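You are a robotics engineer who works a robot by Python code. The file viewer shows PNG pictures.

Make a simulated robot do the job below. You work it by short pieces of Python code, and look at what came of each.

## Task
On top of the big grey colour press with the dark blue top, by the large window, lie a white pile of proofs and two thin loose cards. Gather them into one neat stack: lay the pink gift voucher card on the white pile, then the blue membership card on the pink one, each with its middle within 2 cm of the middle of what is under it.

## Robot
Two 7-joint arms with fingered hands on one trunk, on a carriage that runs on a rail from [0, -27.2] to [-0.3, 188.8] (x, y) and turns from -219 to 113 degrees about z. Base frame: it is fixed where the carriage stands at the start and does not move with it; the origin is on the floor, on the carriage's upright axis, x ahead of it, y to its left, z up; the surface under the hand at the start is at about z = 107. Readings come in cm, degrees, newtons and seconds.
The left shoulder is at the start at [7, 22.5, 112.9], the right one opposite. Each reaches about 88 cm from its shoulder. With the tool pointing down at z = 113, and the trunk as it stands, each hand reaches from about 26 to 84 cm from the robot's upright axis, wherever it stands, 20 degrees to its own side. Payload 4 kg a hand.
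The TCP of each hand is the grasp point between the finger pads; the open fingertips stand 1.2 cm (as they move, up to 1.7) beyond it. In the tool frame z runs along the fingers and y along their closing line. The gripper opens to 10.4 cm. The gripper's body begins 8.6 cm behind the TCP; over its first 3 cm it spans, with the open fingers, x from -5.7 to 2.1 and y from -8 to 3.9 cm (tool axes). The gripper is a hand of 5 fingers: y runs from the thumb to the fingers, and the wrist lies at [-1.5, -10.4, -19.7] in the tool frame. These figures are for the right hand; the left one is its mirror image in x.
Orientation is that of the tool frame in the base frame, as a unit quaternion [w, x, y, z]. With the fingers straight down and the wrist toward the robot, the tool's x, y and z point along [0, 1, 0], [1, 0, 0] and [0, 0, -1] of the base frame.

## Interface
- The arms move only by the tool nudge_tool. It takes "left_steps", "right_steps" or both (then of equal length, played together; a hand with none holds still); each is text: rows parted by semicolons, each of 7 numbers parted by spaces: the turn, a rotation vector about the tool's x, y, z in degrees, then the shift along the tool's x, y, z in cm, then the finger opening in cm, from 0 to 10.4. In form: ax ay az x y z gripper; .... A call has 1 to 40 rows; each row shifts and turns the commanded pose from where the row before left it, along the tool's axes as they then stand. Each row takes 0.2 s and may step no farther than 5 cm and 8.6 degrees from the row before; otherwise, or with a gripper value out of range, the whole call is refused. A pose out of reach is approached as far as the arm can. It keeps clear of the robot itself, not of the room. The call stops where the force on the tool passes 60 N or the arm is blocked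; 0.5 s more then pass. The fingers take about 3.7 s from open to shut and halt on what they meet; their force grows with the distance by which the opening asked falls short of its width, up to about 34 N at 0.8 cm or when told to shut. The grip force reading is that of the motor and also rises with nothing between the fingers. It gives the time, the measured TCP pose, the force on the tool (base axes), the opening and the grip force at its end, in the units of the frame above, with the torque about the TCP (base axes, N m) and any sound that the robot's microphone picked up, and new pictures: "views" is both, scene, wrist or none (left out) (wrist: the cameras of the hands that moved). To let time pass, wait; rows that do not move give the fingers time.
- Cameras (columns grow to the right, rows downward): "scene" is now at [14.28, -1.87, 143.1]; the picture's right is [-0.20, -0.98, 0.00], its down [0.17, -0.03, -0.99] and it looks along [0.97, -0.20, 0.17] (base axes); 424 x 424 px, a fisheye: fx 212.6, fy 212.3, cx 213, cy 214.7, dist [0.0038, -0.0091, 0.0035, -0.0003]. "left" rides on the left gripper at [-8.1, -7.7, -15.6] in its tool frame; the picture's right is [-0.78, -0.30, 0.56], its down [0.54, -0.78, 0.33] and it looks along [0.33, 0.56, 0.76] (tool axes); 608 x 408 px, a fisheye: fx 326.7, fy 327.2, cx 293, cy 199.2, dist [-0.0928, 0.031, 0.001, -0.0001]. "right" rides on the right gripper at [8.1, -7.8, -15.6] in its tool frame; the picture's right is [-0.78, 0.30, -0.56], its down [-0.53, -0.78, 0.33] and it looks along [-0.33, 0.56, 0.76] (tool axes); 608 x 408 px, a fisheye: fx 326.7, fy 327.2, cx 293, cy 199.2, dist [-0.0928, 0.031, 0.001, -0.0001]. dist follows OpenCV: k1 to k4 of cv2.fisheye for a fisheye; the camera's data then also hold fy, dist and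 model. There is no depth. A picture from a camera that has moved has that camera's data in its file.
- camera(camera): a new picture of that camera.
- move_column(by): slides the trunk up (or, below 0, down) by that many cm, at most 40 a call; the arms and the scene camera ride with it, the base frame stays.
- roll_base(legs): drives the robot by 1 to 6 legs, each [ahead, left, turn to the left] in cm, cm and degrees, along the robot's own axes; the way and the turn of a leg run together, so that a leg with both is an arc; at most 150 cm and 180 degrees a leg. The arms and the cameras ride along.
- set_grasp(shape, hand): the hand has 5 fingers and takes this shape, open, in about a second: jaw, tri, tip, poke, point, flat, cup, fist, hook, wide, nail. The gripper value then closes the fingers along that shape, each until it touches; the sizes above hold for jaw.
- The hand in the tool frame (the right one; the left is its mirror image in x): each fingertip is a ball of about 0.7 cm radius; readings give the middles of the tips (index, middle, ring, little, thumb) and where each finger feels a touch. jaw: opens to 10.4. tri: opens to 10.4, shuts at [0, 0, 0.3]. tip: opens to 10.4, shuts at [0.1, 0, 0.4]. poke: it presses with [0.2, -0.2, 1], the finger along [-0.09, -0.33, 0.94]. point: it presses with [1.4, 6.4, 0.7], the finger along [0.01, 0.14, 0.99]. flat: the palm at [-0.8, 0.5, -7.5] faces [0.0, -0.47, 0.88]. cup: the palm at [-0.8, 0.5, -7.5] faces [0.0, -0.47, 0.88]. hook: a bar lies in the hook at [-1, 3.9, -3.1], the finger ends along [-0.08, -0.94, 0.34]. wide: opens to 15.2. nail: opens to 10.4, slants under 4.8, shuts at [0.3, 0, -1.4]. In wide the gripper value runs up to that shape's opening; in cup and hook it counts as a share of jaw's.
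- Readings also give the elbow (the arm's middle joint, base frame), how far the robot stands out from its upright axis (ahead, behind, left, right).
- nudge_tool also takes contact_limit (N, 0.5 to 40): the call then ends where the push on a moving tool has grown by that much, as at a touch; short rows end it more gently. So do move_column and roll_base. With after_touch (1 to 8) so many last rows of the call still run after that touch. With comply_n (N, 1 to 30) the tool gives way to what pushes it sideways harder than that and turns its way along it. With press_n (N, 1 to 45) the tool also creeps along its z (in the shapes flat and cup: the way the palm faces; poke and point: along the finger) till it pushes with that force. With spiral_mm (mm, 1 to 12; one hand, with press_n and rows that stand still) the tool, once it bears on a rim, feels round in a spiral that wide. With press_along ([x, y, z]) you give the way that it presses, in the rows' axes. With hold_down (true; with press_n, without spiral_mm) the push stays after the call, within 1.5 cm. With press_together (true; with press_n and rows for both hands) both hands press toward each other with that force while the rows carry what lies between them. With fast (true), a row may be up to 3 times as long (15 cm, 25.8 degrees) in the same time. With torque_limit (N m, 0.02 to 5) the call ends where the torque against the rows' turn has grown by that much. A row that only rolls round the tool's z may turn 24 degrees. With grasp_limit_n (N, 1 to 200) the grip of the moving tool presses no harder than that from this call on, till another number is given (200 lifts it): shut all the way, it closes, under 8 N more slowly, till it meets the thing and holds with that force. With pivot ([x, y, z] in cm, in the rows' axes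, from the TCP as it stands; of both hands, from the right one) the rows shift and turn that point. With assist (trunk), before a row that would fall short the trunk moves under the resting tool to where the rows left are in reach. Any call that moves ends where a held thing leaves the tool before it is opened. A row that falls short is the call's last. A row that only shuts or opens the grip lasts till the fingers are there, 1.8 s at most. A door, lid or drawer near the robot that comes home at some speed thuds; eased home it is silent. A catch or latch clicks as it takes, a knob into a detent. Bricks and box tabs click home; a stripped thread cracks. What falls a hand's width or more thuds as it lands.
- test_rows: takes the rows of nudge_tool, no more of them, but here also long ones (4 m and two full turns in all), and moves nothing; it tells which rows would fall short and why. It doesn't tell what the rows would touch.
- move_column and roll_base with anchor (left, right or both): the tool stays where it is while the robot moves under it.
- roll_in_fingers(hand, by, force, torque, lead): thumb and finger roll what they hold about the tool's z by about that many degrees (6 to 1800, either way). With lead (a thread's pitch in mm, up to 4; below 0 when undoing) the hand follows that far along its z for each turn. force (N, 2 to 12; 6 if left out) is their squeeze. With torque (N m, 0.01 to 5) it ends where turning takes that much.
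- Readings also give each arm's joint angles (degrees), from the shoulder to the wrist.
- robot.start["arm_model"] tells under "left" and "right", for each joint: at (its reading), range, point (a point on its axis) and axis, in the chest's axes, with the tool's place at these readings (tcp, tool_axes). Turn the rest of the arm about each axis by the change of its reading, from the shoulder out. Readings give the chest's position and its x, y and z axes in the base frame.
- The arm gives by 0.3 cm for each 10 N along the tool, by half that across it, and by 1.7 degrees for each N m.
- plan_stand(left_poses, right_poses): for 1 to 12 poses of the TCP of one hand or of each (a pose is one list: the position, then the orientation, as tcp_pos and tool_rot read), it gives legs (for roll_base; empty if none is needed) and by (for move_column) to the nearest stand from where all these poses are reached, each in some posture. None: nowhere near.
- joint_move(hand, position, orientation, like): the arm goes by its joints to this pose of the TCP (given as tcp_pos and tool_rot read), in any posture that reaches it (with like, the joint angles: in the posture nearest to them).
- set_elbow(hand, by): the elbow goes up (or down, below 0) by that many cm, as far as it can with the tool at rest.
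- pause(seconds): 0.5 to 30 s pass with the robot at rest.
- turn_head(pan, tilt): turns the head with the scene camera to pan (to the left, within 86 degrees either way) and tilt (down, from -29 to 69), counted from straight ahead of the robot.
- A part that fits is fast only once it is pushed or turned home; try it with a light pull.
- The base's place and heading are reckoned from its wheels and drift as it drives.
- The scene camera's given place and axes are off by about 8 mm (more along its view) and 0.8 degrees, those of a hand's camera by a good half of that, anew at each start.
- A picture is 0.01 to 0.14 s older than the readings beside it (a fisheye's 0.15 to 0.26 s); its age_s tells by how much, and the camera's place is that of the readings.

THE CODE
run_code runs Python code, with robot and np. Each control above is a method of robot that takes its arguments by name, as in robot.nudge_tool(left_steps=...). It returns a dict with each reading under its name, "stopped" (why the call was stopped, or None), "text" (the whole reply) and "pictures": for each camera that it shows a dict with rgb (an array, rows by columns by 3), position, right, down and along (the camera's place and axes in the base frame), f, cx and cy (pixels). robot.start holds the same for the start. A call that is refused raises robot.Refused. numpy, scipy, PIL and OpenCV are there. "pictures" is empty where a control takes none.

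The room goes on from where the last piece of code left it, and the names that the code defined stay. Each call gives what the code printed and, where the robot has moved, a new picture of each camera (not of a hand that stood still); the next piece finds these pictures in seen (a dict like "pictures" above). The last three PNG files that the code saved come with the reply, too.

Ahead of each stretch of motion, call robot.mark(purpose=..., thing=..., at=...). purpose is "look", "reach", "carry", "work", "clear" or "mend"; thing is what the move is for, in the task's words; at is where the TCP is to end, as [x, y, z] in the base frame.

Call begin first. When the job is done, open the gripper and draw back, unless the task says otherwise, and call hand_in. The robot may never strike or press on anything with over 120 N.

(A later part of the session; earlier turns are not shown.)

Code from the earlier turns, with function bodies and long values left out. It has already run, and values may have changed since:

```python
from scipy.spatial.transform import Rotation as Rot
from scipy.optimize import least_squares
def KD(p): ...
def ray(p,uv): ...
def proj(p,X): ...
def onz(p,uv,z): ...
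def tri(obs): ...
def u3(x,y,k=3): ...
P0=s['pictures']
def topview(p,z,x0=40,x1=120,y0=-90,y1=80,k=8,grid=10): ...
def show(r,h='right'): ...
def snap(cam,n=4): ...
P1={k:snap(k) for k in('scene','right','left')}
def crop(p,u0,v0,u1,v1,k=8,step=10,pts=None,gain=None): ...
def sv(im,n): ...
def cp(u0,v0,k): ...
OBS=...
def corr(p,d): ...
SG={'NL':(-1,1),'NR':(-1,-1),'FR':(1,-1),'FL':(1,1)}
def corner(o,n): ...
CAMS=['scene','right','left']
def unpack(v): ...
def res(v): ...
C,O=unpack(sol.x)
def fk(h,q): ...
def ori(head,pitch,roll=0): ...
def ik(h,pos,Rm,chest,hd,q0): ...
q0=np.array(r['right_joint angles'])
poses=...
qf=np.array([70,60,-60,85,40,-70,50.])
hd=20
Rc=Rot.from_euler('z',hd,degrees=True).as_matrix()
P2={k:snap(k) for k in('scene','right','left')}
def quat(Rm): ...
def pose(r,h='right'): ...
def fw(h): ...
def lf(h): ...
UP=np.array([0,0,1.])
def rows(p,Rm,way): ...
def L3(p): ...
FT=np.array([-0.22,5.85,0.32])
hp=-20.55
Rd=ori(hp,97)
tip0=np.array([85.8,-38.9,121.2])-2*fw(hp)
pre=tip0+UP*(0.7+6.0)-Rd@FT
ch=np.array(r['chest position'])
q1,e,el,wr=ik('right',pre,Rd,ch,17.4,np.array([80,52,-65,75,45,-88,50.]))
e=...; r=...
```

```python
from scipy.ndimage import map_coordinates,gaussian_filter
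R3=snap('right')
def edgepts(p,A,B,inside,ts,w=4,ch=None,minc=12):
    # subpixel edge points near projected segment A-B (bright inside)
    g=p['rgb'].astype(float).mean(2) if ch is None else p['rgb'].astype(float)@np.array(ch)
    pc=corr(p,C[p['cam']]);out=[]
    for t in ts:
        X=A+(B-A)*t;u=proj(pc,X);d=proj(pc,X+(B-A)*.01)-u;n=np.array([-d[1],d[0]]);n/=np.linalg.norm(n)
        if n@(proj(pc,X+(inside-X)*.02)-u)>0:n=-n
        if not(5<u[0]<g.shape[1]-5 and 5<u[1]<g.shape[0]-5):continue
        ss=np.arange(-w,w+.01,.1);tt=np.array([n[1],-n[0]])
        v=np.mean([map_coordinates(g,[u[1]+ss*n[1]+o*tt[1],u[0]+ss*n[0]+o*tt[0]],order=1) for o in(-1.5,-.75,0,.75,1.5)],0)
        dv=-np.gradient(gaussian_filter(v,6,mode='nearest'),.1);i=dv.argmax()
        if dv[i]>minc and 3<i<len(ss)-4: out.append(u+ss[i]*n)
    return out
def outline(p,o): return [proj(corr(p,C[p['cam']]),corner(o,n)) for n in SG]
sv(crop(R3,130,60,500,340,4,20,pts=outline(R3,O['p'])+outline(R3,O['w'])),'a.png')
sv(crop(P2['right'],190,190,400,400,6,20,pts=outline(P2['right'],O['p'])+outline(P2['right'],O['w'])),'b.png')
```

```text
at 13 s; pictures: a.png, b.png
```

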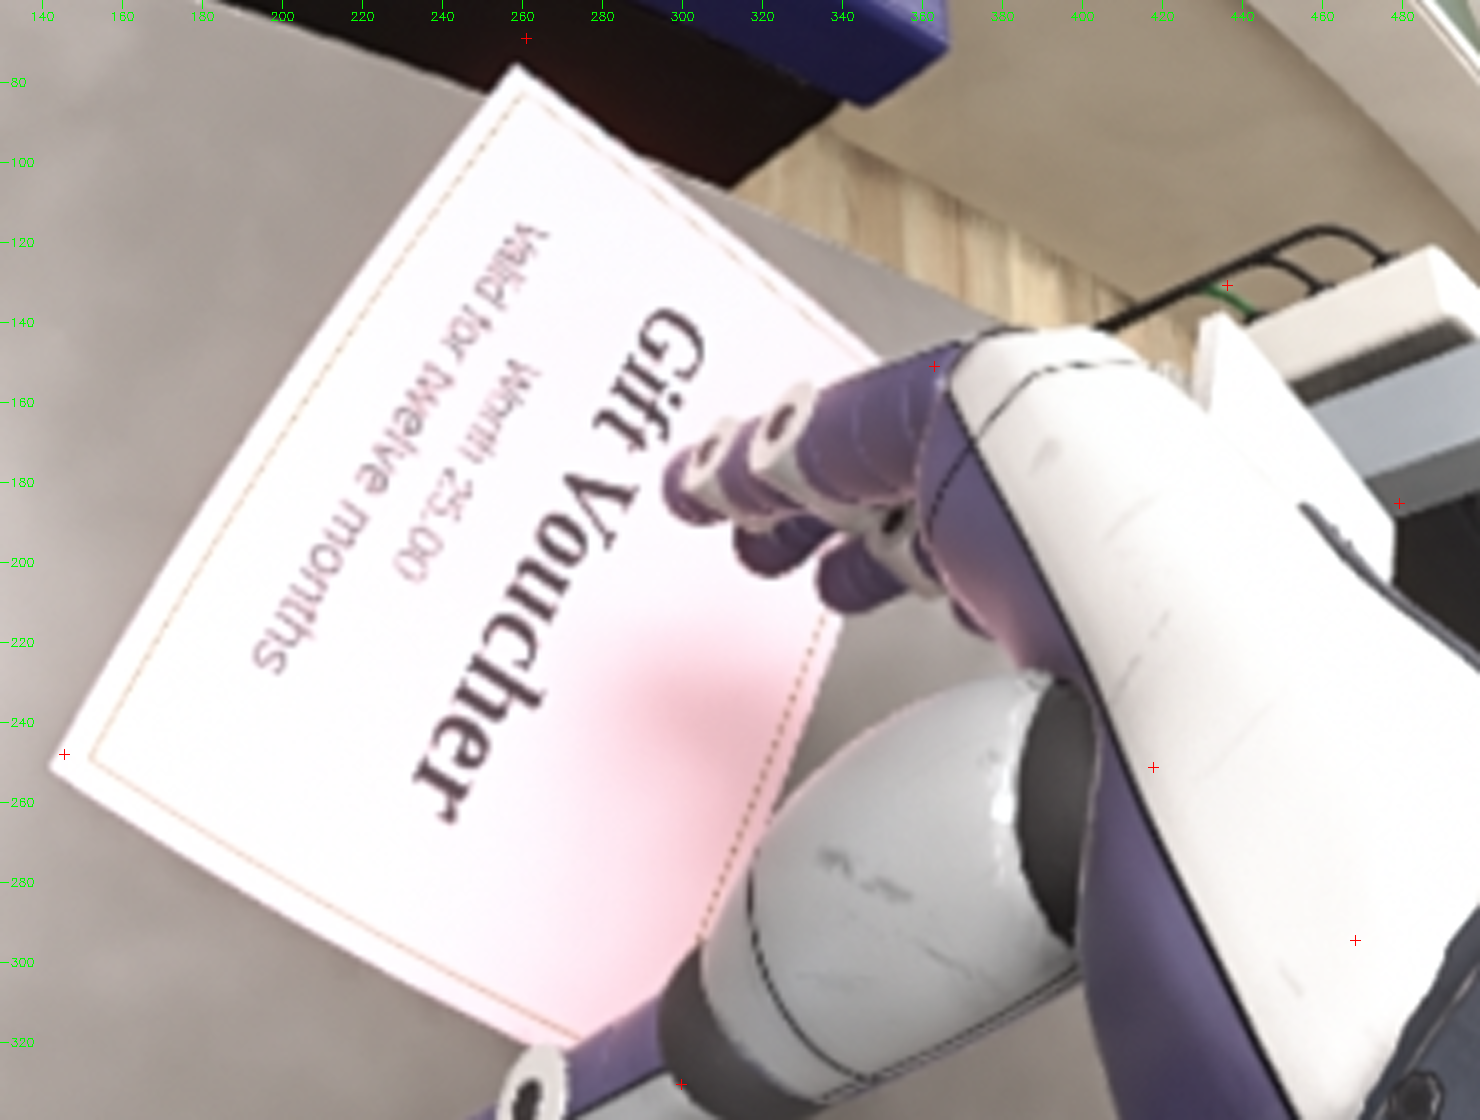

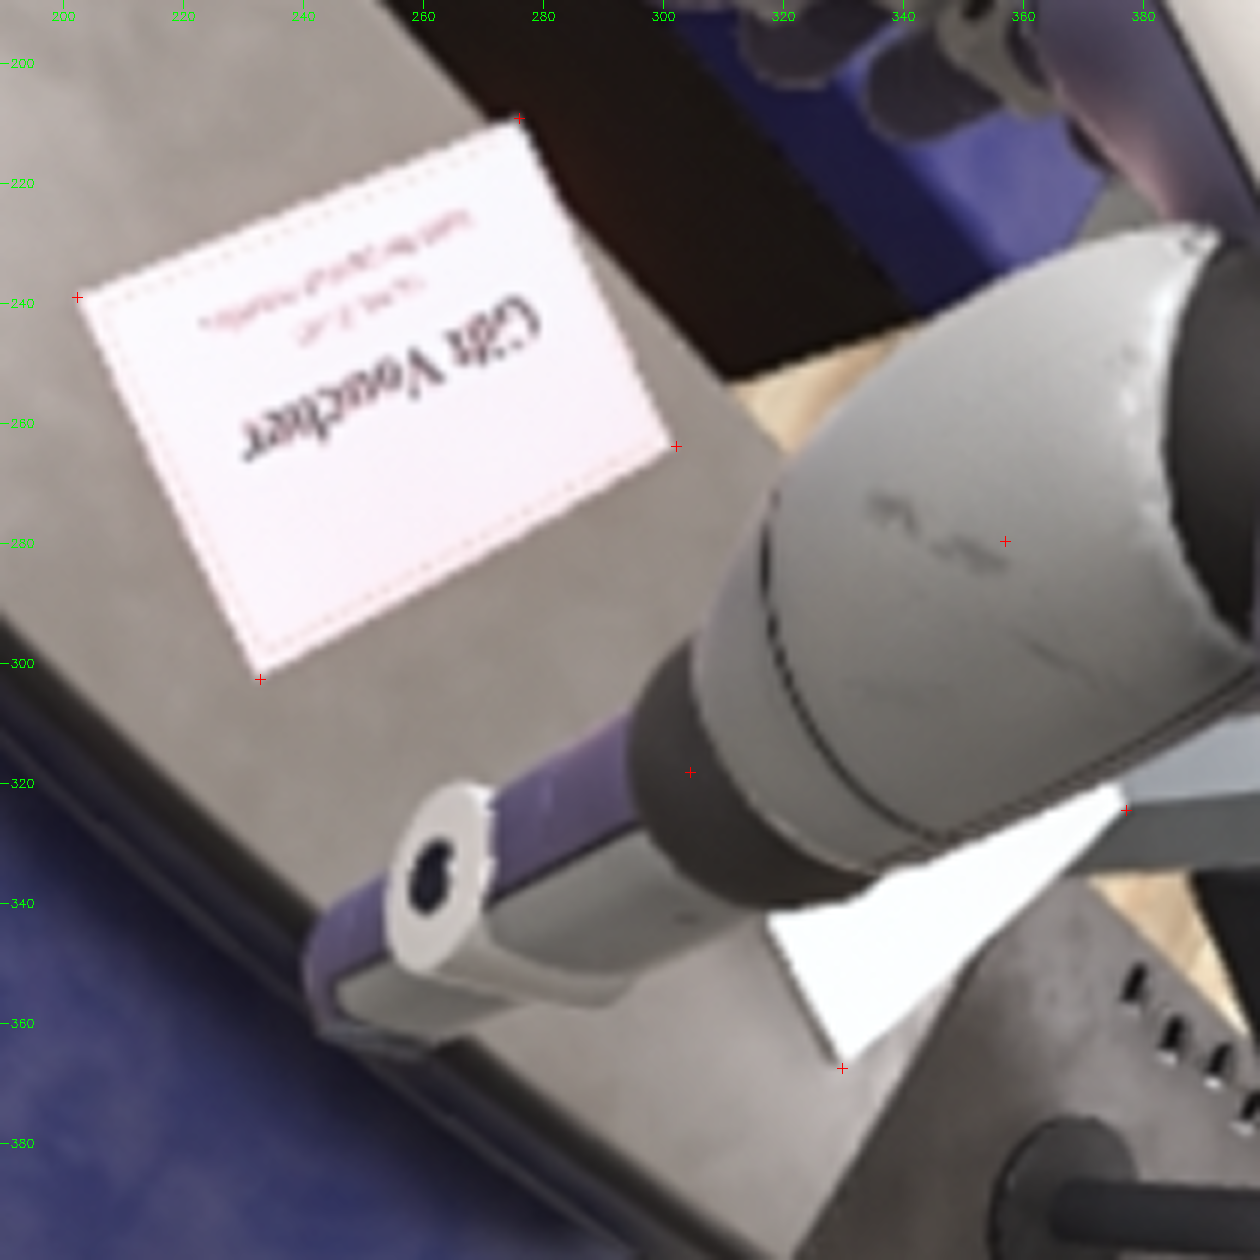

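```python
a=cp(130,60,4);b=cp(190,190,6);R2=P2['right']
OBS+=[(R3,'pNL',a(47,767)),(R3,'pFL',a(516,62)),(R3,'wFL',a(1220,312)),(R3,'wFR',a(1394,520)),
(R2,'pNL',b(76,297)),(R2,'pFL',b(517,116)),(R2,'pFR',b(675,446)),(R2,'pNR',b(258,677)),(R2,'wNR',b(843,1063)),(R2,'wFR',b(1127,808))]
EDG=[(R3,'p','NR','FR',a(839,630)),(R3,'p','NR','FR',a(786,780)),(R3,'p','NL','NR',a(500,1039))]
print('fingertips predicted',[proj(corr(R3,C['right']),pose(r)[0]+pose(r)[1]@np.array(t)) for t in r['right_fingertips']])
print('fingertips nominal',[proj(R3,pose(r)[0]+pose(r)[1]@np.array(t)) for t in r['right_fingertips']])
OLD=[id(p) for p in list(P0.values())+list(P1.values())]
def edist(pc,A,B,uv):
    o,d=ray(pc,uv);n=np.cross(A-o,B-o);return d@n/np.linalg.norm(n)*pc['f']
def BA(OBS,EDG,O0,pri=None):
    views=list({id(o[0]):o[0] for o in OBS+EDG}.values());vi={id(p):i for i,p in enumerate(views)};on=list(O0)
    n0=18+6*len(on)
    def un(v): return {k:v[6*i:6*i+6] for i,k in enumerate(CAMS)},{k:v[18+6*i:24+6*i] for i,k in enumerate(on)},v[n0:n0+3],v[n0+3:].reshape(-1,6)
    def cams(v):
        C_,O_,B,V=un(v);out=[]
        for p,d in zip(views,V):
            q=corr(p,C_[p['cam']]+d)
            if id(p) in OLD:
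                Rz=Rot.from_euler('z',B[2],degrees=True).as_matrix()
                for k in('right','down','along'):q[k]=Rz@q[k]
                q['position']=Rz@q['position']+[B[0],B[1],0]
            out.append(q)
        return out
    def f(v):
        C_,O_,B,V=un(v);cs=cams(v);out=[]
        for p,n,uv in OBS: out+=list((proj(cs[vi[id(p)]],corner(O_[n[:-2]],n[-2:]))-uv)/0.5)
        for p,o,n1,n2,uv in EDG: out.append(edist(cs[vi[id(p)]],corner(O_[o],n1),corner(O_[o],n2),uv)/0.5)
        for k in CAMS:
            ff=1 if k=='scene' else .6
            out+=list(C_[k][:3]/(.6*ff))+list(C_[k][3:]/(.55*ff))
        out+=list(B/[.2,.2,.2])+list((V/[.08,.08,.08,.15,.15,.15]).ravel())
        for k in on: out+=[(O_[k][4]-21.05)/(.1 if k!='w' else .3),(O_[k][5]-14.85)/(.1 if k!='w' else .3)]
        out.append((O_['b'][2]-O_['p'][2])/0.03)
        if pri: out+=pri(O_)
        return np.array(out)
    v0=np.r_[np.concatenate([C[k] for k in CAMS]),np.concatenate([O0[k] for k in on]),np.zeros(3+6*len(views))]
    so=least_squares(f,v0);print('rms',np.sqrt(np.mean(so.fun**2)),np.abs(so.fun).max())
    return un(so.x)
C2,O2,B,V=BA(OBS,EDG,O);print(C2,O2,B,V,sep='\n')
```

```text
fingertips predicted [array([305.57, 180.91]), array([323.26, 191.12]), array([343.55, 203.64]), array([376.31, 208.54]), array([256.85, 346.43])]
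fingertips nominal [array([310.52, 182.59]), array([328.54, 192.96]), array([349.17, 205.7 ]), array([382.51, 210.76]), array([260.26, 352.05])]
rms 0.6855286307479912 2.643816554205581
{'scene': array([-0.49,  0.5 ,  0.33, -0.73, -0.46, -0.65]), 'right': array([ 0.15, -0.04, -0.27, -0.09,  0.36, -0.05]), 'left': array([-0.07,  0.44, -0.32, -0.1 ,  0.32,  0.31])}
{'b': array([ 84.33,   2.45, 120.78,  24.81,  21.11,  14.87]), 'p': array([ 85.57, -38.64, 120.77, -20.91,  21.09,  14.89]), 'w': array([ 89.16, -68.45, 121.77, -20.6 ,  20.92,  14.99])}
[-0.09  0.19 -0.16]
[[ 0.    0.02 -0.01 -0.07  0.    0.02]
 [-0.05  0.03 -0.01 -0.07 -0.09 -0.04]
 [-0.02  0.04 -0.02 -0.08 -0.05  0.03]
 [-0.01 -0.01  0.01  0.01 -0.04 -0.07]
 [-0.   -0.02  0.05 -0.1   0.08  0.17]
 [ 0.01 -0.01 -0.    0.06  0.11  0.04]
 [ 0.06 -0.04 -0.06  0.3   0.09 -0.31]
 [ 0.    0.02  0.01 -0.14 -0.    0.17]]
at 13 s; pictures: none, as the robot has not moved
```

```python
C,O=C2,O2
hp=-20.8;Rd=ori(hp,97)
tip0=np.array([85.57,-38.64,120.8])-2*fw(hp)
p,Rm=pose(r)
way=[(tip0+UP*(0.7+h)-Rd@FT,Rd,10.4) for h in list(np.arange(5.9,1.0,-.5))+list(np.arange(1.1,-.8,-.12))]
robot.mark(purpose='reach',thing='pink gift voucher card',at=L3(tip0+UP*.7-Rd@FT))
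r=robot.nudge_tool(right_steps=rows(p,Rm,way),contact_limit=2);show(r)
def tips(r): 
    p,Rm=pose(r);return np.array([p+Rm@np.array(t) for t in r['right_fingertips']])
print(tips(r));print(r['text'][-600:])
```

```text
stopped stopped in row 19 (right hand): the force on the tool changed by as much as was asked; the commanded pose now lies on the row's line, as far along as the tool got clock 17.2
  right_tcp_pos [78.38, -35.72, 122.88]
  right_tool_rot [-0.051, 0.822, 0.566, -0.037]
  right_force [0.2, 0.4, 0.4]
  right_moment [0.0, -0.04, -0.01]
  right_finger_gap 10.38
  right_finger_force 0.1
  right_shape jaw
  right_fingertips [[0.59, 5.73, 0.3], [-1.02, 5.98, 0.34], [-2.77, 5.89, 0.0], [-4.28, 5.67, -1.95], [0.02, -5.82, 0.17]]
  right_touch [None, [-0.78, 6.17, 1.19], None, None, None]
  right_joint angles [79.7, 46.3, -63.5, 67.2, 51.3, -87.1, 53.3]
  right_elbow [43.71, -50.37, 136.47]
  right joints allow a turn about the tool's z of [60.0, -90.0]
  robot x, y, heading [0.2, -16.37, 17.4]
  chest position [-0.05, -16.24, 140.01]
[[ 83.86 -37.19 121.86]
 [ 83.52 -38.78 121.79]
 [ 82.85 -40.39 122.15]
 [ 82.34 -41.81 124.11]
 [ 72.97 -33.63 123.44]]
ht_joint angles: [79.7, 46.3, -63.5, 67.2, 51.3, -87.1, 53.3]
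right_elbow: [43.71, -50.37, 136.47]
right joints allow a turn about the tool's z of: [60.0, -90.0]
trunk travel left (down, up): [-89.4, 4.6]
robot x, y, heading: [0.2, -16.37, 17.4]
stands out: [80.4, 22.8, 220.4, 53.3]
chest position: [-0.05, -16.24, 140.01]
chest axes: [[0.9532, 0.3023, 0.0001], [-0.3023, 0.9532, 0.0], [-0.0001, 0.0, 1.0]]
head pan, tilt: [-25.0, 31.9]
stopped in row 19 (right hand): the force on the tool changed by as much as was asked; the commanded pose now lies on the row's line, as far along as the tool got
at 17 s; pictures: scene, right
```

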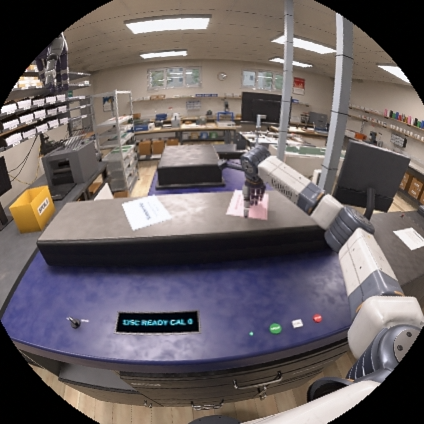

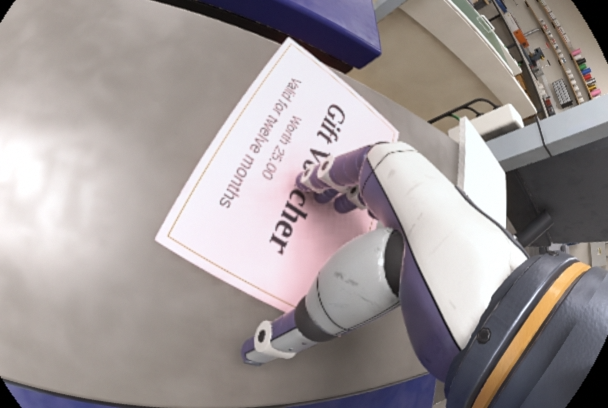

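```python
R4=snap('right')
def ease(n): 
    t=np.linspace(0,1,n+1)[1:];return 0.5-0.5*np.cos(np.pi*t)
p,Rm=pose(r)
way=[(p-fw(hp)*13.8*t,Rm,10.4) for t in [0,0,0]+list(ease(16))]
print(robot.test_rows(right_steps=rows(p,Rm,way))['text'])
robot.mark(purpose='work',thing='pink gift voucher card',at=L3(way[-1][0]))
r=robot.nudge_tool(right_steps=rows(p,Rm,way),press_n=4,press_along=[float(v) for v in Rm.T@-UP]);show(r)
print(tips(r));print(r['text'][-400:])
R5=snap('right')
sv(topview(corr(R5,C['right']),120.9,x0=50,x1=105,y0=-85,y1=-10,k=14,grid=5),'a.png')
sv(crop(R4,130,20,520,330,4,20,pts=outline(R4,O['p'])+outline(R4,O['w'])),'b.png')
```

```text
every row is in reach
right fingertips at the last pose, as now bent (base frame): [[71.1, -32.3, 121.9], [70.6, -33.9, 121.8], [70.0, -35.5, 122.2], [69.5, -36.9, 124.1], [60.0, -28.7, 123.5]]
stopped None clock 21.5
  right_tcp_pos [65.62, -30.81, 122.83]
  right_tool_rot [-0.047, 0.822, 0.566, -0.033]
  right_force [0.9, 0.7, 4.2]
  right_moment [-0.1, -0.25, 0.04]
  right_finger_gap 10.39
  right_finger_force 0.0
  right_shape jaw
  right_fingertips [[0.59, 5.73, 0.3], [-1.02, 5.98, 0.34], [-2.77, 5.89, 0.0], [-4.28, 5.67, -1.95], [0.02, -5.82, 0.17]]
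  right_touch [None, [-0.97, 6.21, 1.15], None, None, None]
  right_joint angles [73.0, 55.3, -60.8, 102.0, 52.9, -100.3, 74.5]
  right_elbow [40.88, -55.27, 134.69]
  right joints allow a turn about the tool's z of [120.0, -160.0]
  robot x, y, heading [0.2, -16.37, 17.4]
  chest position [-0.07, -16.2, 140.01]
[[ 71.12 -32.28 121.87]
 [ 70.77 -33.87 121.81]
 [ 70.1  -35.49 122.16]
 [ 69.56 -36.9  124.12]
 [ 60.21 -28.72 123.33]]
9, -100.3, 74.5]
right_elbow: [40.88, -55.27, 134.69]
right joints allow a turn about the tool's z of: [120.0, -160.0]
trunk travel left (down, up): [-89.4, 4.6]
robot x, y, heading: [0.2, -16.37, 17.4]
stands out: [80.4, 22.8, 220.4, 57.2]
chest position: [-0.07, -16.2, 140.01]
chest axes: [[0.9532, 0.3023, 0.0001], [-0.3023, 0.9532, -0.0003], [-0.0002, 0.0002, 1.0]]
head pan, tilt: [-25.0, 31.9]
at 21 s; pictures: scene, right, a.png, b.png
```

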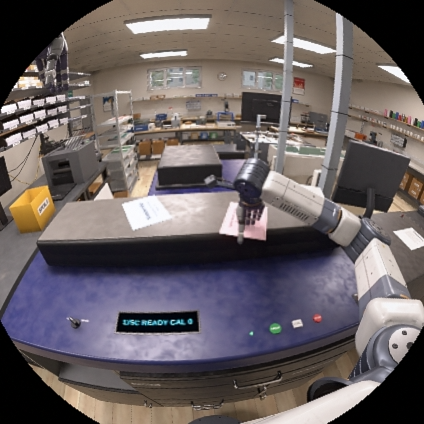

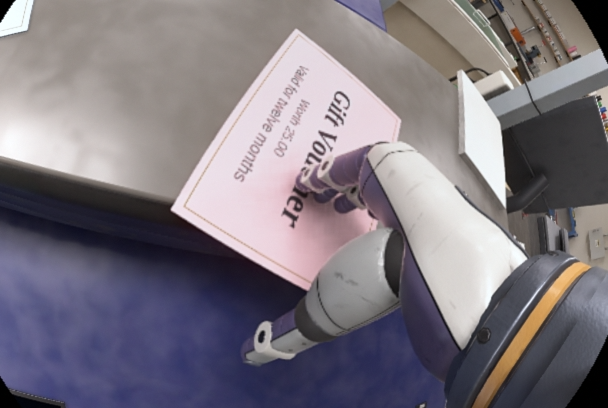

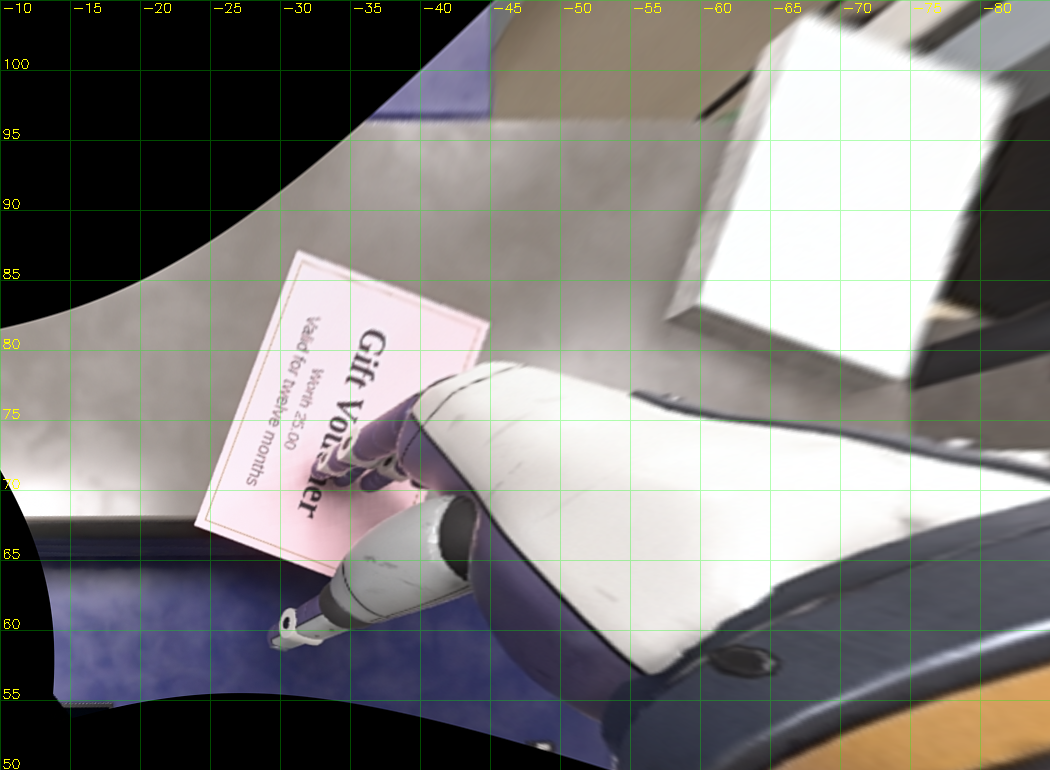

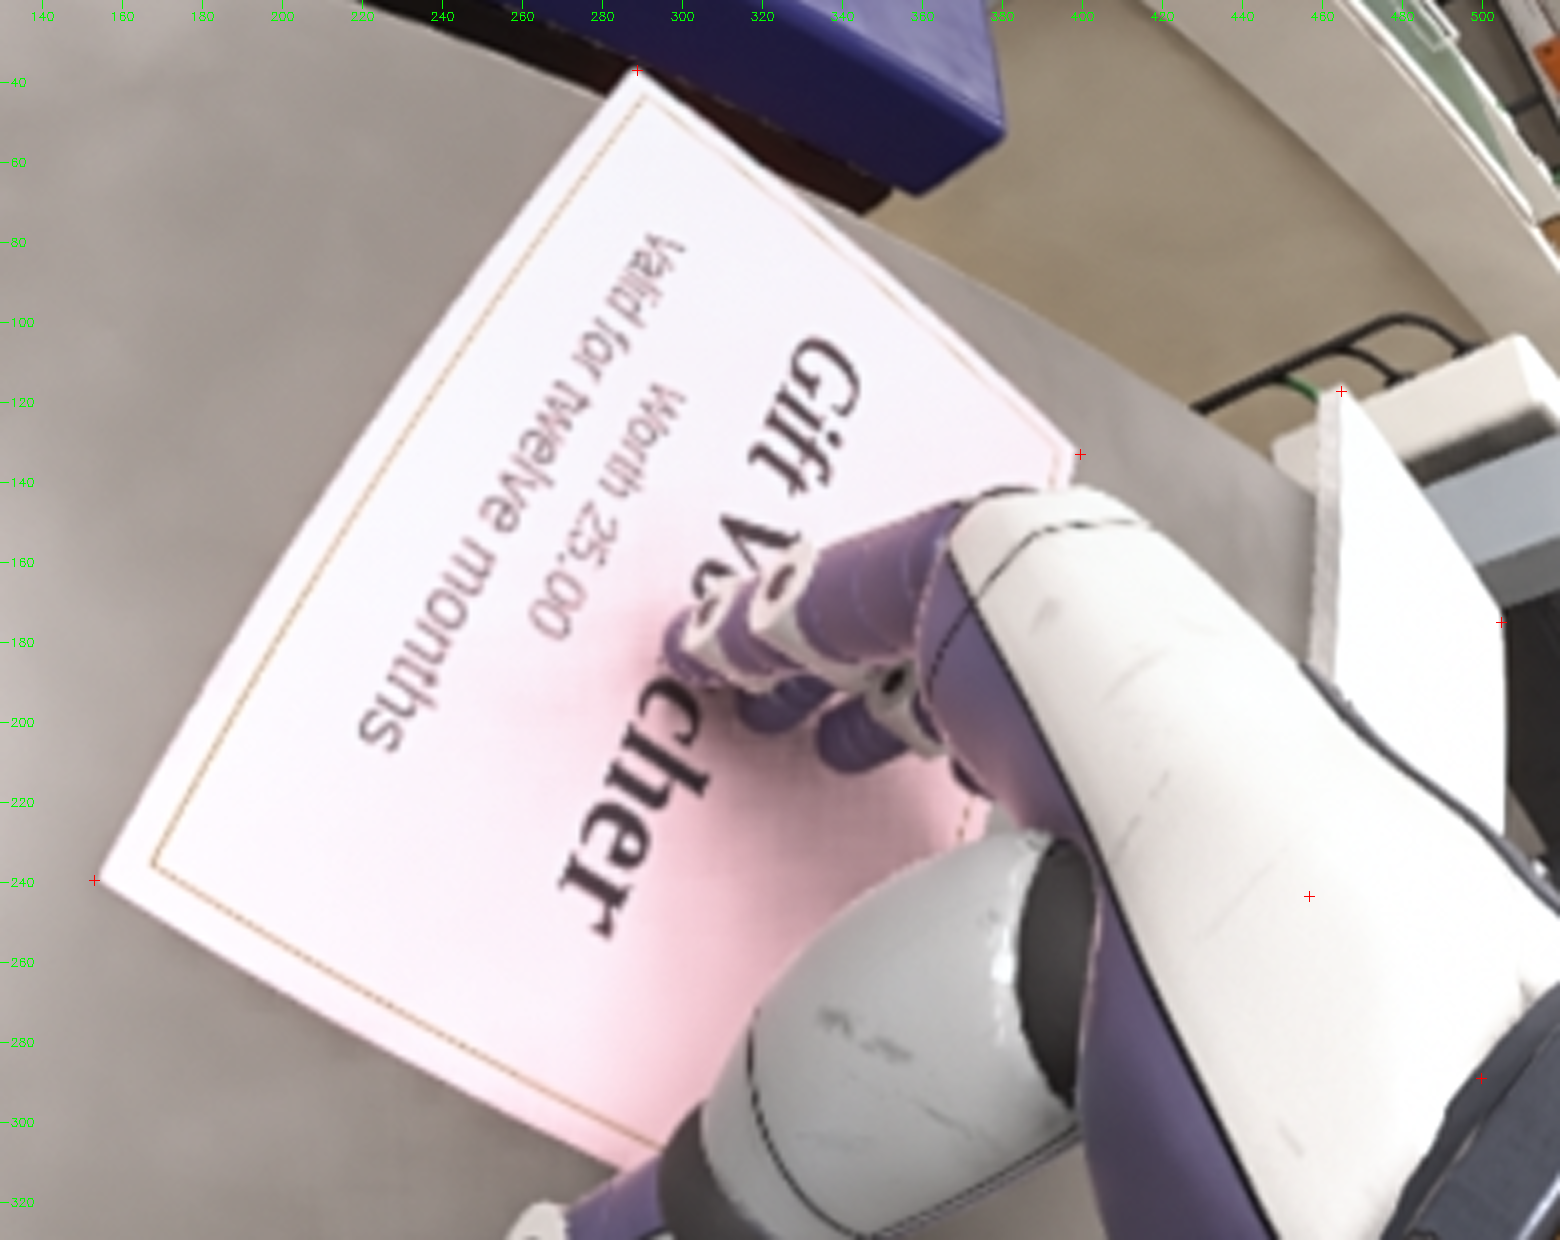

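```python
p,Rm=pose(r)
way=[(p-fw(hp)*1.9*t,Rm,10.4) for t in list(ease(5))]
robot.mark(purpose='work',thing='pink gift voucher card',at=L3(way[-1][0]))
r=robot.nudge_tool(right_steps=rows(p,Rm,way),press_n=4,press_along=[float(v) for v in Rm.T@-UP]);show(r)
print(tips(r))
R6=snap('right')
sv(topview(corr(R6,C['right']),120.9,x0=50,x1=105,y0=-85,y1=-10,k=14,grid=5),'a.png')
sv(crop(R6,150,10,420,310,5,20),'b.png')
sv(crop(R6,430,45,530,225,8,20,pts=outline(R6,O['w'])),'c.png')
```

```text
stopped None clock 23.0
  right_tcp_pos [63.81, -30.26, 122.9]
  right_tool_rot [-0.048, 0.822, 0.566, -0.033]
  right_force [0.9, -0.2, 4.4]
  right_moment [-0.11, -0.26, -0.02]
  right_finger_gap 10.38
  right_finger_force 0.1
  right_shape jaw
  right_fingertips [[0.59, 5.73, 0.3], [-1.02, 5.98, 0.34], [-2.77, 5.89, 0.0], [-4.28, 5.67, -1.95], [0.02, -5.82, 0.17]]
  right_touch [None, [-0.93, 6.19, 1.25], None, None, None]
  right_joint angles [72.4, 55.7, -60.5, 105.8, 53.3, -102.2, 77.2]
  right_elbow [40.55, -55.39, 134.48]
  right joints allow a turn about the tool's z of [120.0, -200.0]
  robot x, y, heading [0.2, -16.37, 17.4]
  chest position [-0.08, -16.25, 140.01]
[[ 69.3  -31.73 121.94]
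 [ 68.96 -33.32 121.87]
 [ 68.29 -34.93 122.21]
 [ 67.76 -36.35 124.18]
 [ 58.4  -28.17 123.41]]
at 23 s; pictures: scene, right, a.png, b.png, c.png
```

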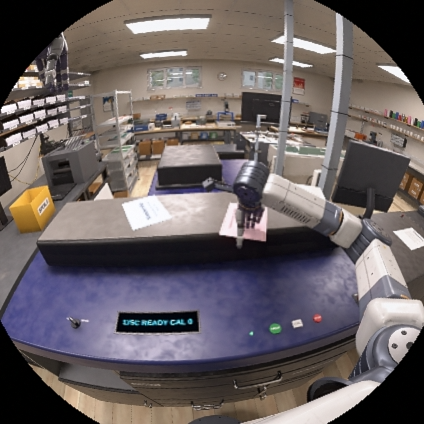

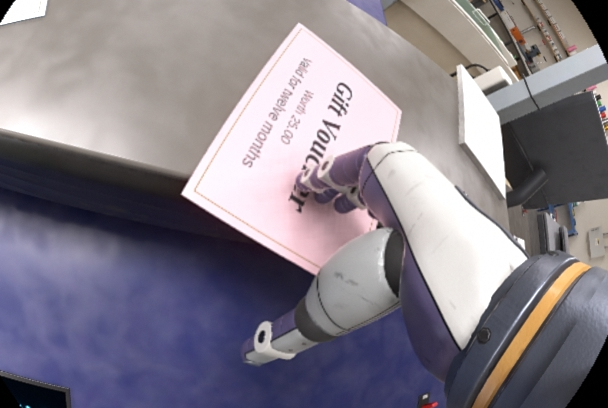

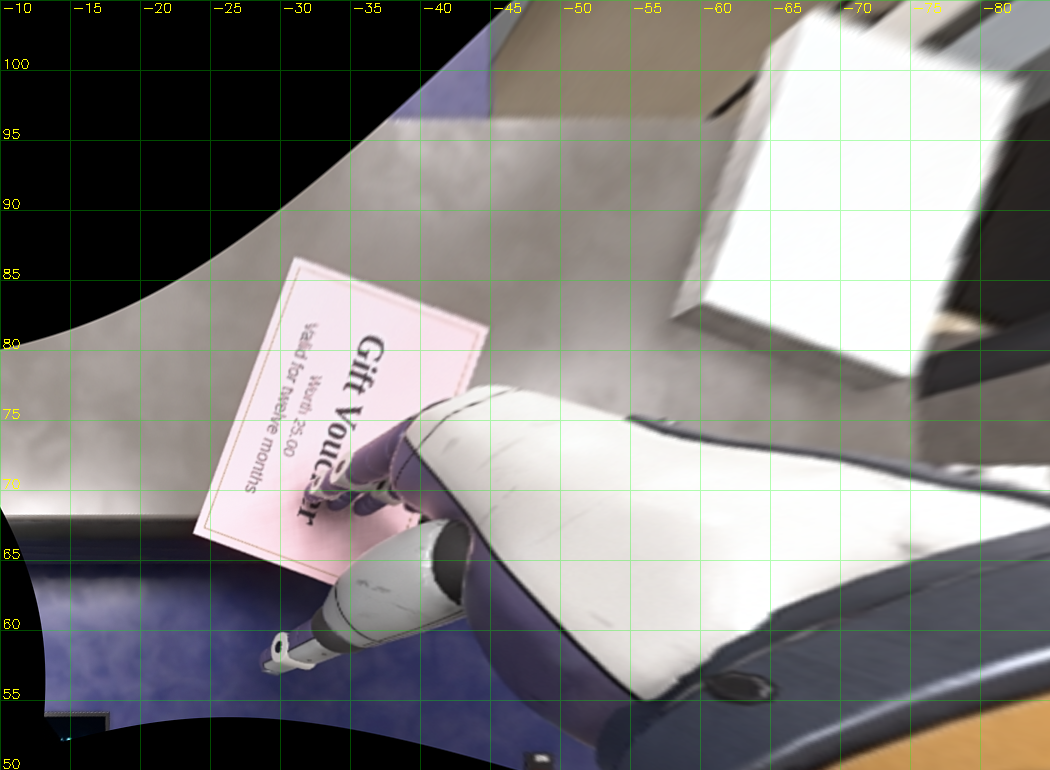

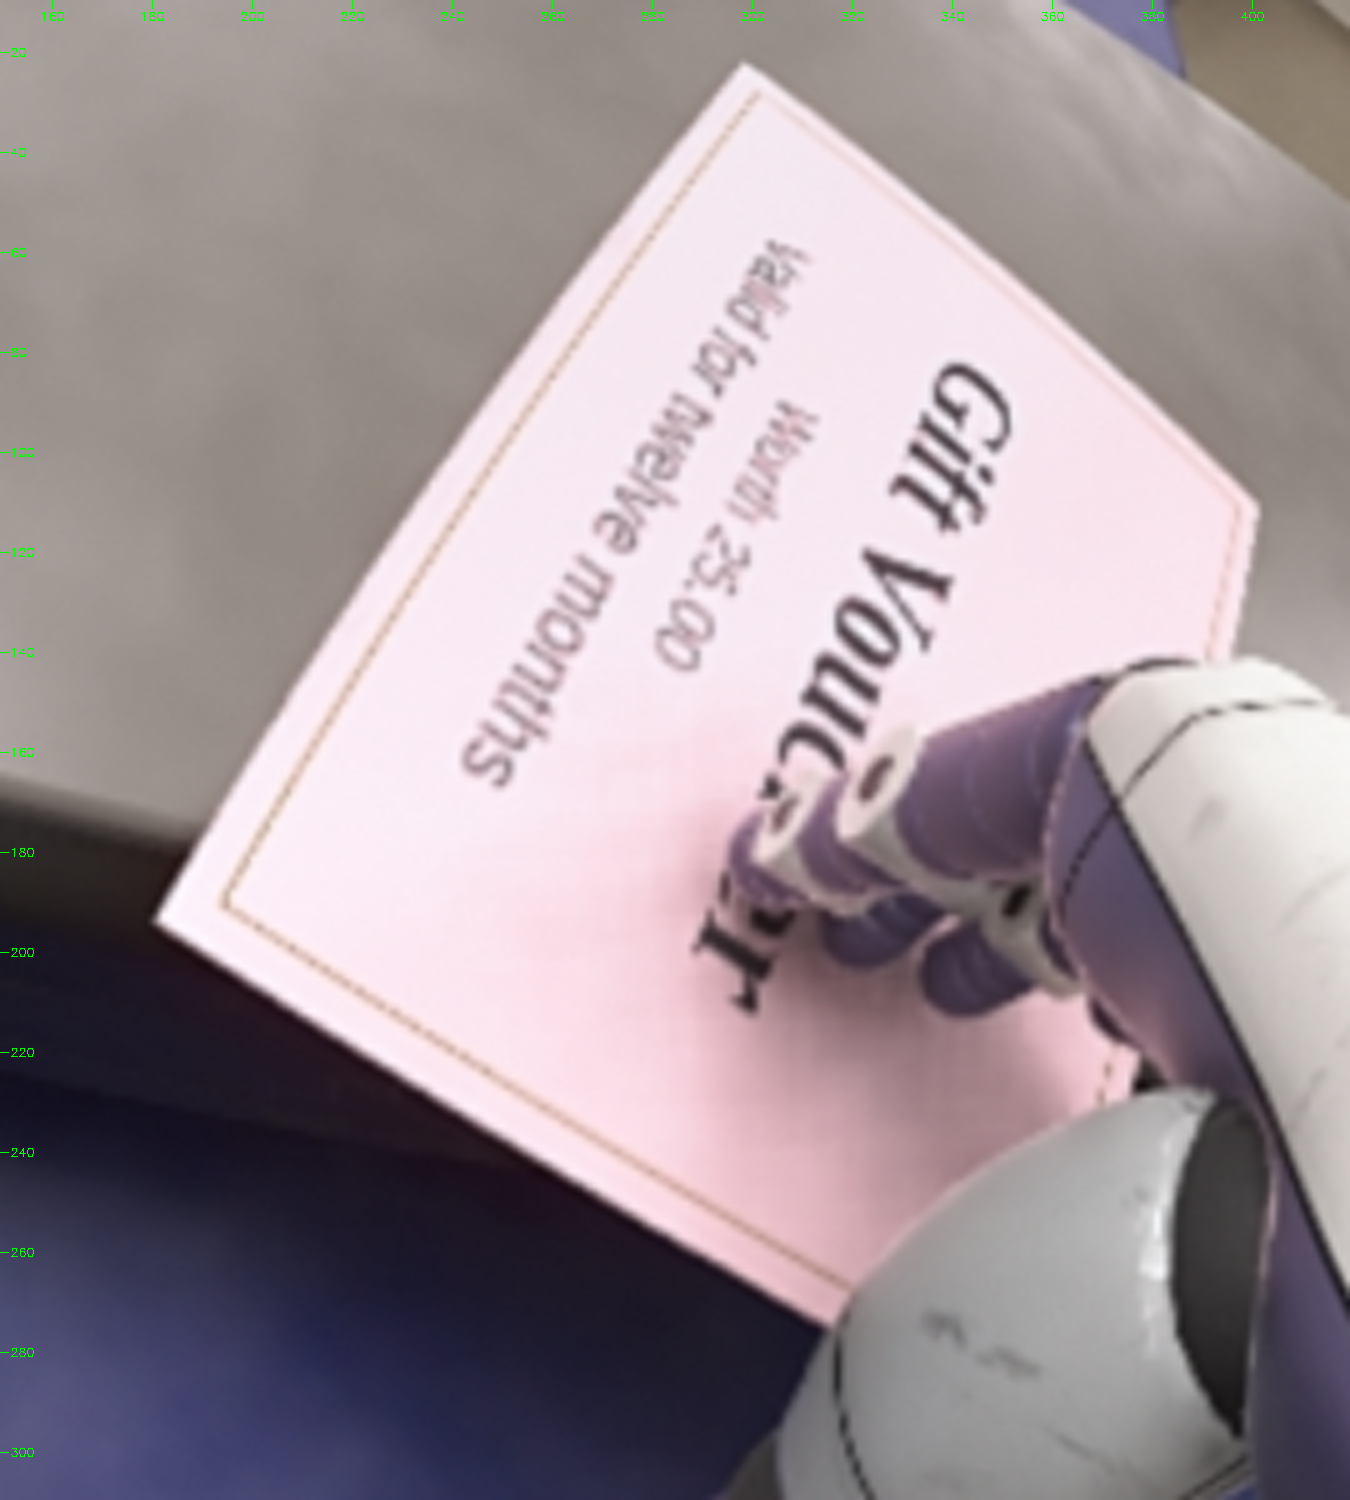

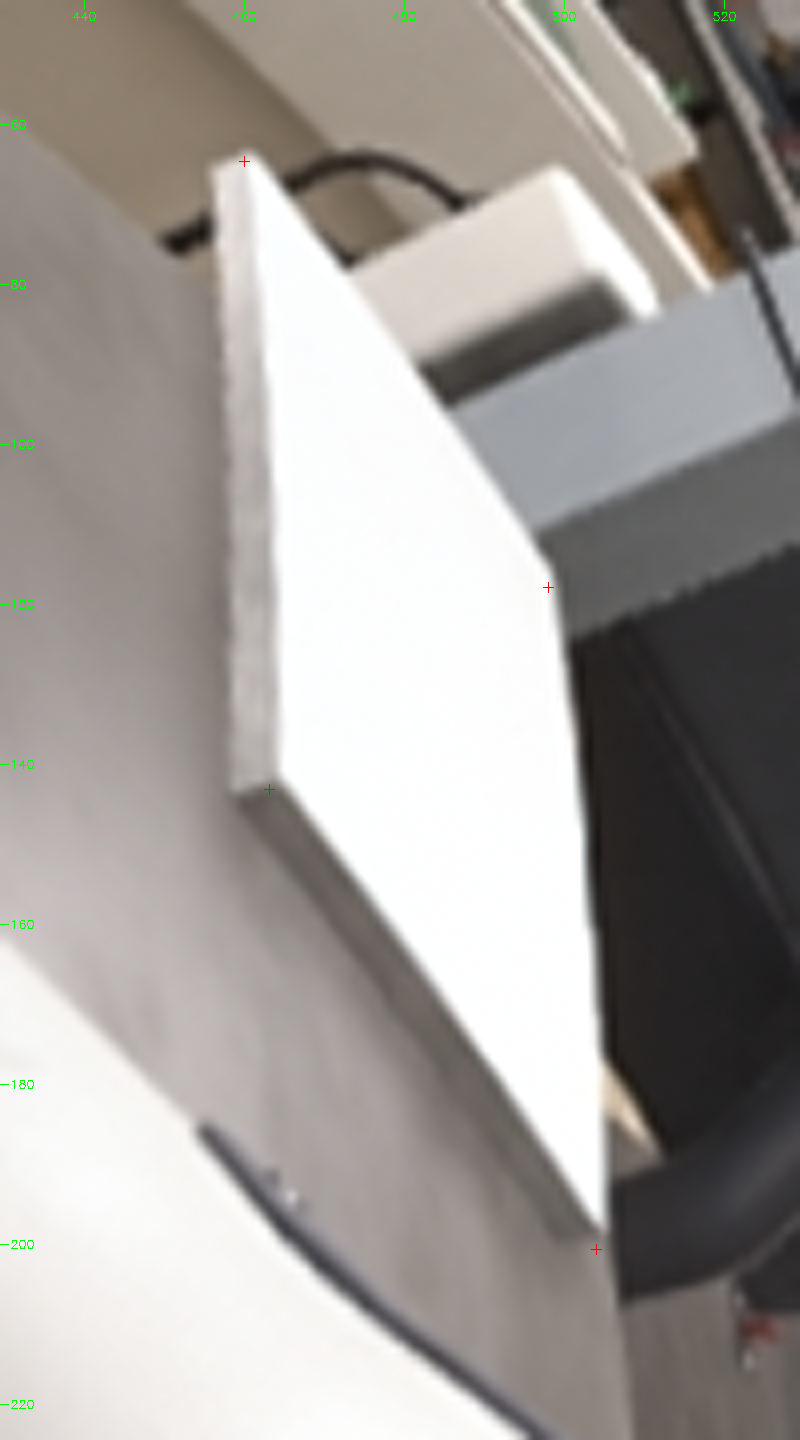

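```python
a=cp(130,20,4);b=cp(150,10,5);c=cp(430,45,8)
OBS+=[(R4,'pNL',a(97,879)),(R4,'pFL',a(635,66)),(R4,'pFR',a(1078,453)),(R4,'wFL',a(1341,386)),(R4,'wFR',a(1503,618)),
(R6,'qNL',b(153,920)),(R6,'qFL',b(745,62)),(R6,'qFR',b(1259,507)),
(R6,'wFL',c(250,150)),(R6,'wFR',c(554,574)),(R6,'wNL',c(279,776)),(R6,'wNR',c(606,1235))]
O['q']=np.array([74,-34.5,120.9,-20.5,21,14.8])
pri=lambda O_:[(O_['p'][2]-120.9)/.08,(O_['q'][2]-O_['p'][2])/.02]
C,O,B,V=BA(OBS,EDG,O,pri);print(C,O,B,V,sep='\n')
cR6=corr(R6,C['right']+V[-1])
for n,uv in(('FL',c(212,170)),('NL',c(232,794)),('NR',c(566,1246))):
    X=corner(O['w'],n);o,d=ray(cR6,uv);t=np.linalg.norm((X-o)[:2])/np.linalg.norm(d[:2]);print(n,X,o+t*d)
# front face: project candidate lines
for nm,pp,box,k in(('a.png',R6,(0,100,260,280),5),('b.png',P2['scene'],(150,200,360,280),7)):
    pc=corr(pp,C[pp['cam']])
    pts=[proj(pc,[x,y,z]) for y in np.arange(-70,-5,4) for x,z in((68.1,120.8),(66.9,119.6),(66.9,107))]
    sv(crop(pp,*box,k,20,pts=pts,gain=(0,130)),nm)
```

```text
rms 0.6492286030799446 2.7385004211279673
{'scene': array([-0.42,  0.46,  0.33, -0.67, -0.47, -0.71]), 'right': array([ 0.22, -0.03, -0.33, -0.12,  0.39, -0.03]), 'left': array([-0.07,  0.4 , -0.41, -0.08,  0.34,  0.3 ])}
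{'b': array([ 84.3 ,   2.37, 120.89,  24.85,  21.1 ,  14.86]), 'p': array([ 85.57, -38.7 , 120.89, -20.87,  21.08,  14.89]), 'w': array([ 89.13, -68.39, 122.03, -20.47,  20.85,  14.98]), 'q': array([ 74.16, -34.35, 120.89, -20.37,  21.05,  14.81])}
[-0.07  0.15 -0.12]
[[ 0.    0.02 -0.01 -0.06 -0.01  0.02]
 [-0.04  0.03 -0.01 -0.06 -0.07 -0.05]
 [-0.01  0.03 -0.02 -0.07 -0.05  0.03]
 [-0.01 -0.01  0.01  0.01 -0.03 -0.07]
 [ 0.   -0.02  0.05 -0.08  0.08  0.14]
 [ 0.01 -0.01 -0.    0.06  0.12  0.03]
 [ 0.07 -0.06 -0.06  0.36  0.14 -0.36]
 [ 0.    0.02  0.01 -0.11 -0.    0.11]
 [ 0.01 -0.01 -0.01 -0.04  0.04  0.08]
 [-0.02  0.03  0.01 -0.09 -0.09  0.06]]
FL [101.51 -65.02 122.03] [101.51 -65.03 120.85]
NL [ 81.98 -57.73 122.03] [ 82.   -57.72 121.  ]
NR [ 76.74 -71.76 122.03] [ 76.78 -71.75 121.03]
at 23 s; pictures: a.png, b.png
```

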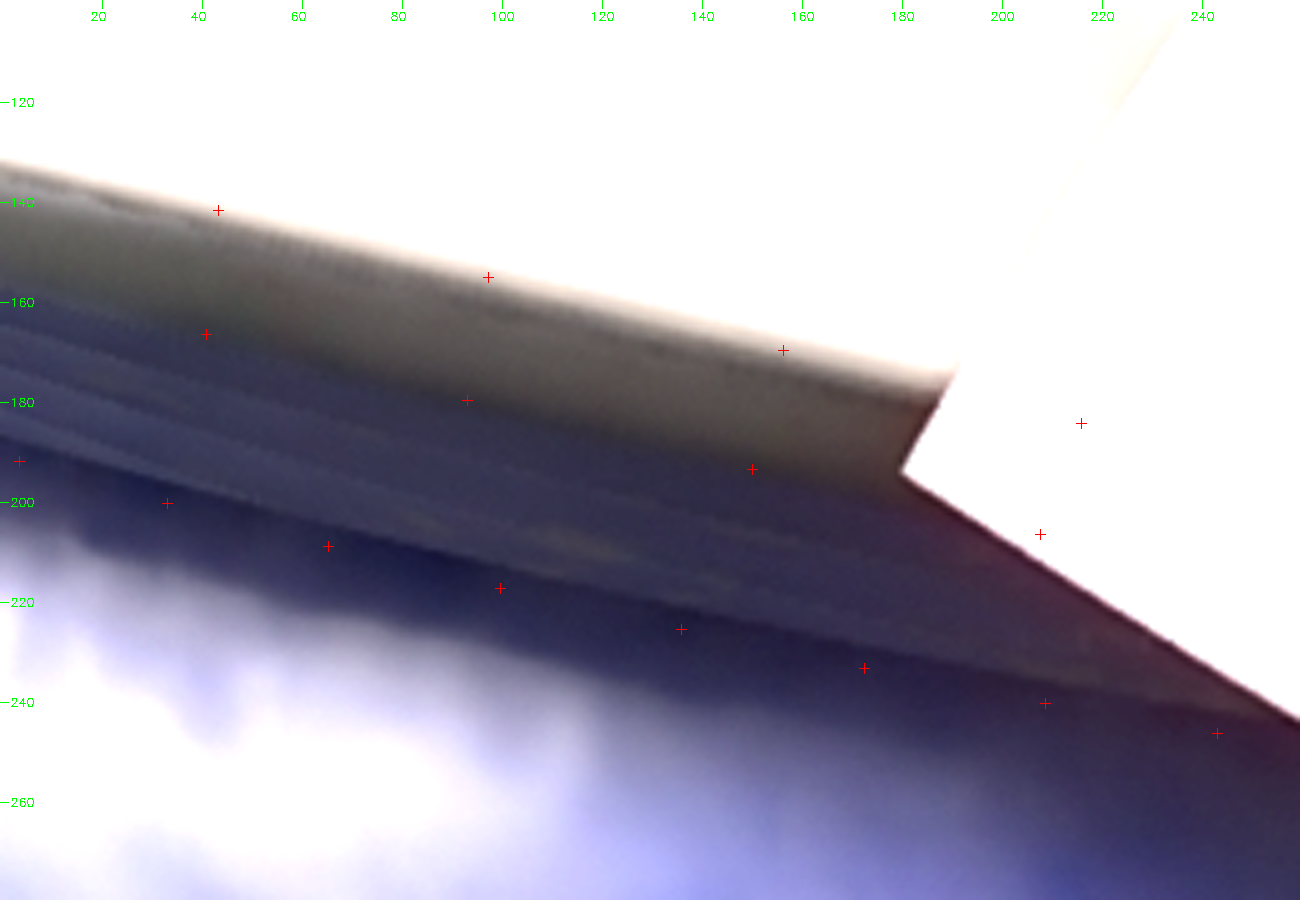

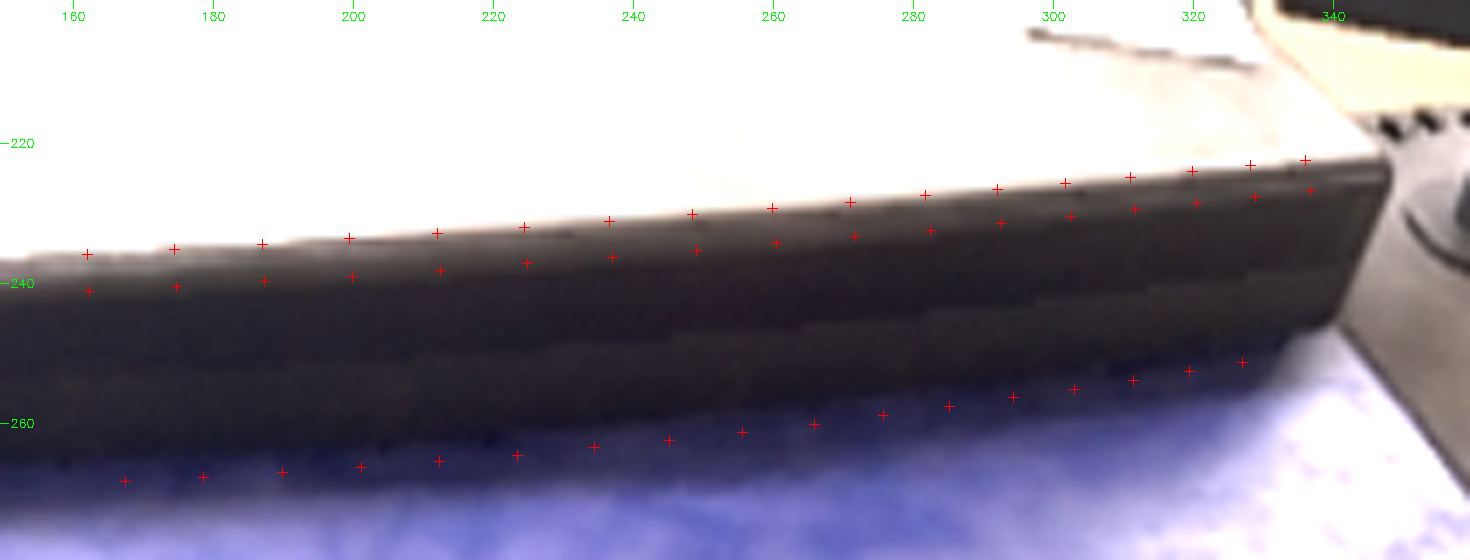

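```python
PAD=np.array([0,-0.05,0.35])
hq=O['q'][3];cq=O['q'][:3].copy();cq[2]=120.85
gp=cq-fw(hq)*(10.5-1.6)-lf(hq)*2.5
Rg=ori(hq,20);pg=gp-Rg@PAD
p,Rm=pose(r)
n=17;e=ease(n)
way=[(p+UP*.6,Rm,10.4)]
for i,t in enumerate(e):
    way.append((p+UP*.6+(pg-p-UP*.6)*t,ori(hq,96.7+(20-96.7)*t),10.4+(3-10.4)*(i+1)/n))
print(robot.test_rows(right_steps=rows(p,Rm,way))['text'])
for pp,RR,g in way[::2]:
    th=pp+RR@[0,-g/2-.7,.5]-gp;fi=pp+RR@[0,g/2+.7,.5]-gp;print(round(g,1),np.array([th@fw(hq),th[2],fi@fw(hq),fi[2]]))
```

```text
every row is in reach
right fingertips at the last pose, as now bent (base frame): [[67.0, -33.6, 126.2], [66.5, -35.2, 126.2], [65.6, -36.7, 126.4], [63.3, -37.5, 126.8], [62.8, -32.7, 115.2]]
10.4 [-8.15  2.84  3.57  1.47]
9.5 [-7.65  2.46  3.25  1.68]
8.7 [-6.97  1.54  3.07  2.12]
7.8 [-6.02  0.32  2.88  2.63]
6.9 [-4.79 -0.88  2.55  3.04]
6.0 [-3.43 -1.8   2.09  3.2 ]
5.2 [-2.18 -2.31  1.61  3.06]
4.3 [-1.24 -2.43  1.23  2.71]
3.4 [-0.71 -2.25  0.99  2.27]
at 23 s; pictures: scene
```

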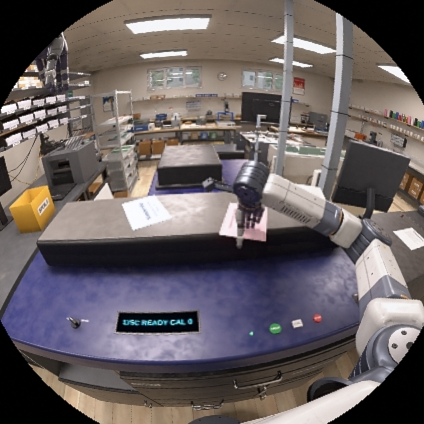

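```python
robot.mark(purpose='reach',thing='pink gift voucher card',at=L3(pg))
r=robot.nudge_tool(right_steps=rows(p,Rm,way),contact_limit=9);show(r)
print(tips(r),pg)
R7=snap('right')
sv(crop(R7,100,40,500,360,4,20,pts=outline(R7,O['q'])+outline(R7,O['w'])+[proj(corr(R7,C['right']),x) for x in list(tips(r))+[gp]]),'a.png')
```

```text
stopped None clock 27.2
  right_tcp_pos [64.56, -33.31, 121.01]
  right_tool_rot [0.467, 0.675, 0.471, 0.324]
  right_force [-0.5, 0.7, -0.1]
  right_moment [0.0, -0.02, 0.02]
  right_finger_gap 2.82
  right_finger_force 0.0
  right_shape jaw
  right_fingertips [[0.57, 1.92, 0.38], [-1.11, 2.38, 0.35], [-2.63, 2.3, -0.04], [-4.26, 2.45, -1.14], [0.07, -1.92, 0.2]]
  right_joint angles [55.4, 57.3, -90.6, 117.1, -43.5, -106.3, 103.3]
  right_elbow [37.63, -56.52, 128.84]
  right joints allow a turn about the tool's z of [160.0, -280.0]
  robot x, y, heading [0.2, -16.37, 17.4]
  chest position [-0.04, -16.24, 140.01]
[[ 65.73 -33.13 122.67]
 [ 65.27 -34.75 123.11]
 [ 64.38 -36.04 123.18]
 [ 62.9  -37.23 123.72]
 [ 64.12 -33.08 119.14]] [ 64.66 -33.49 121.02]
at 27 s; pictures: scene, right, a.png
```

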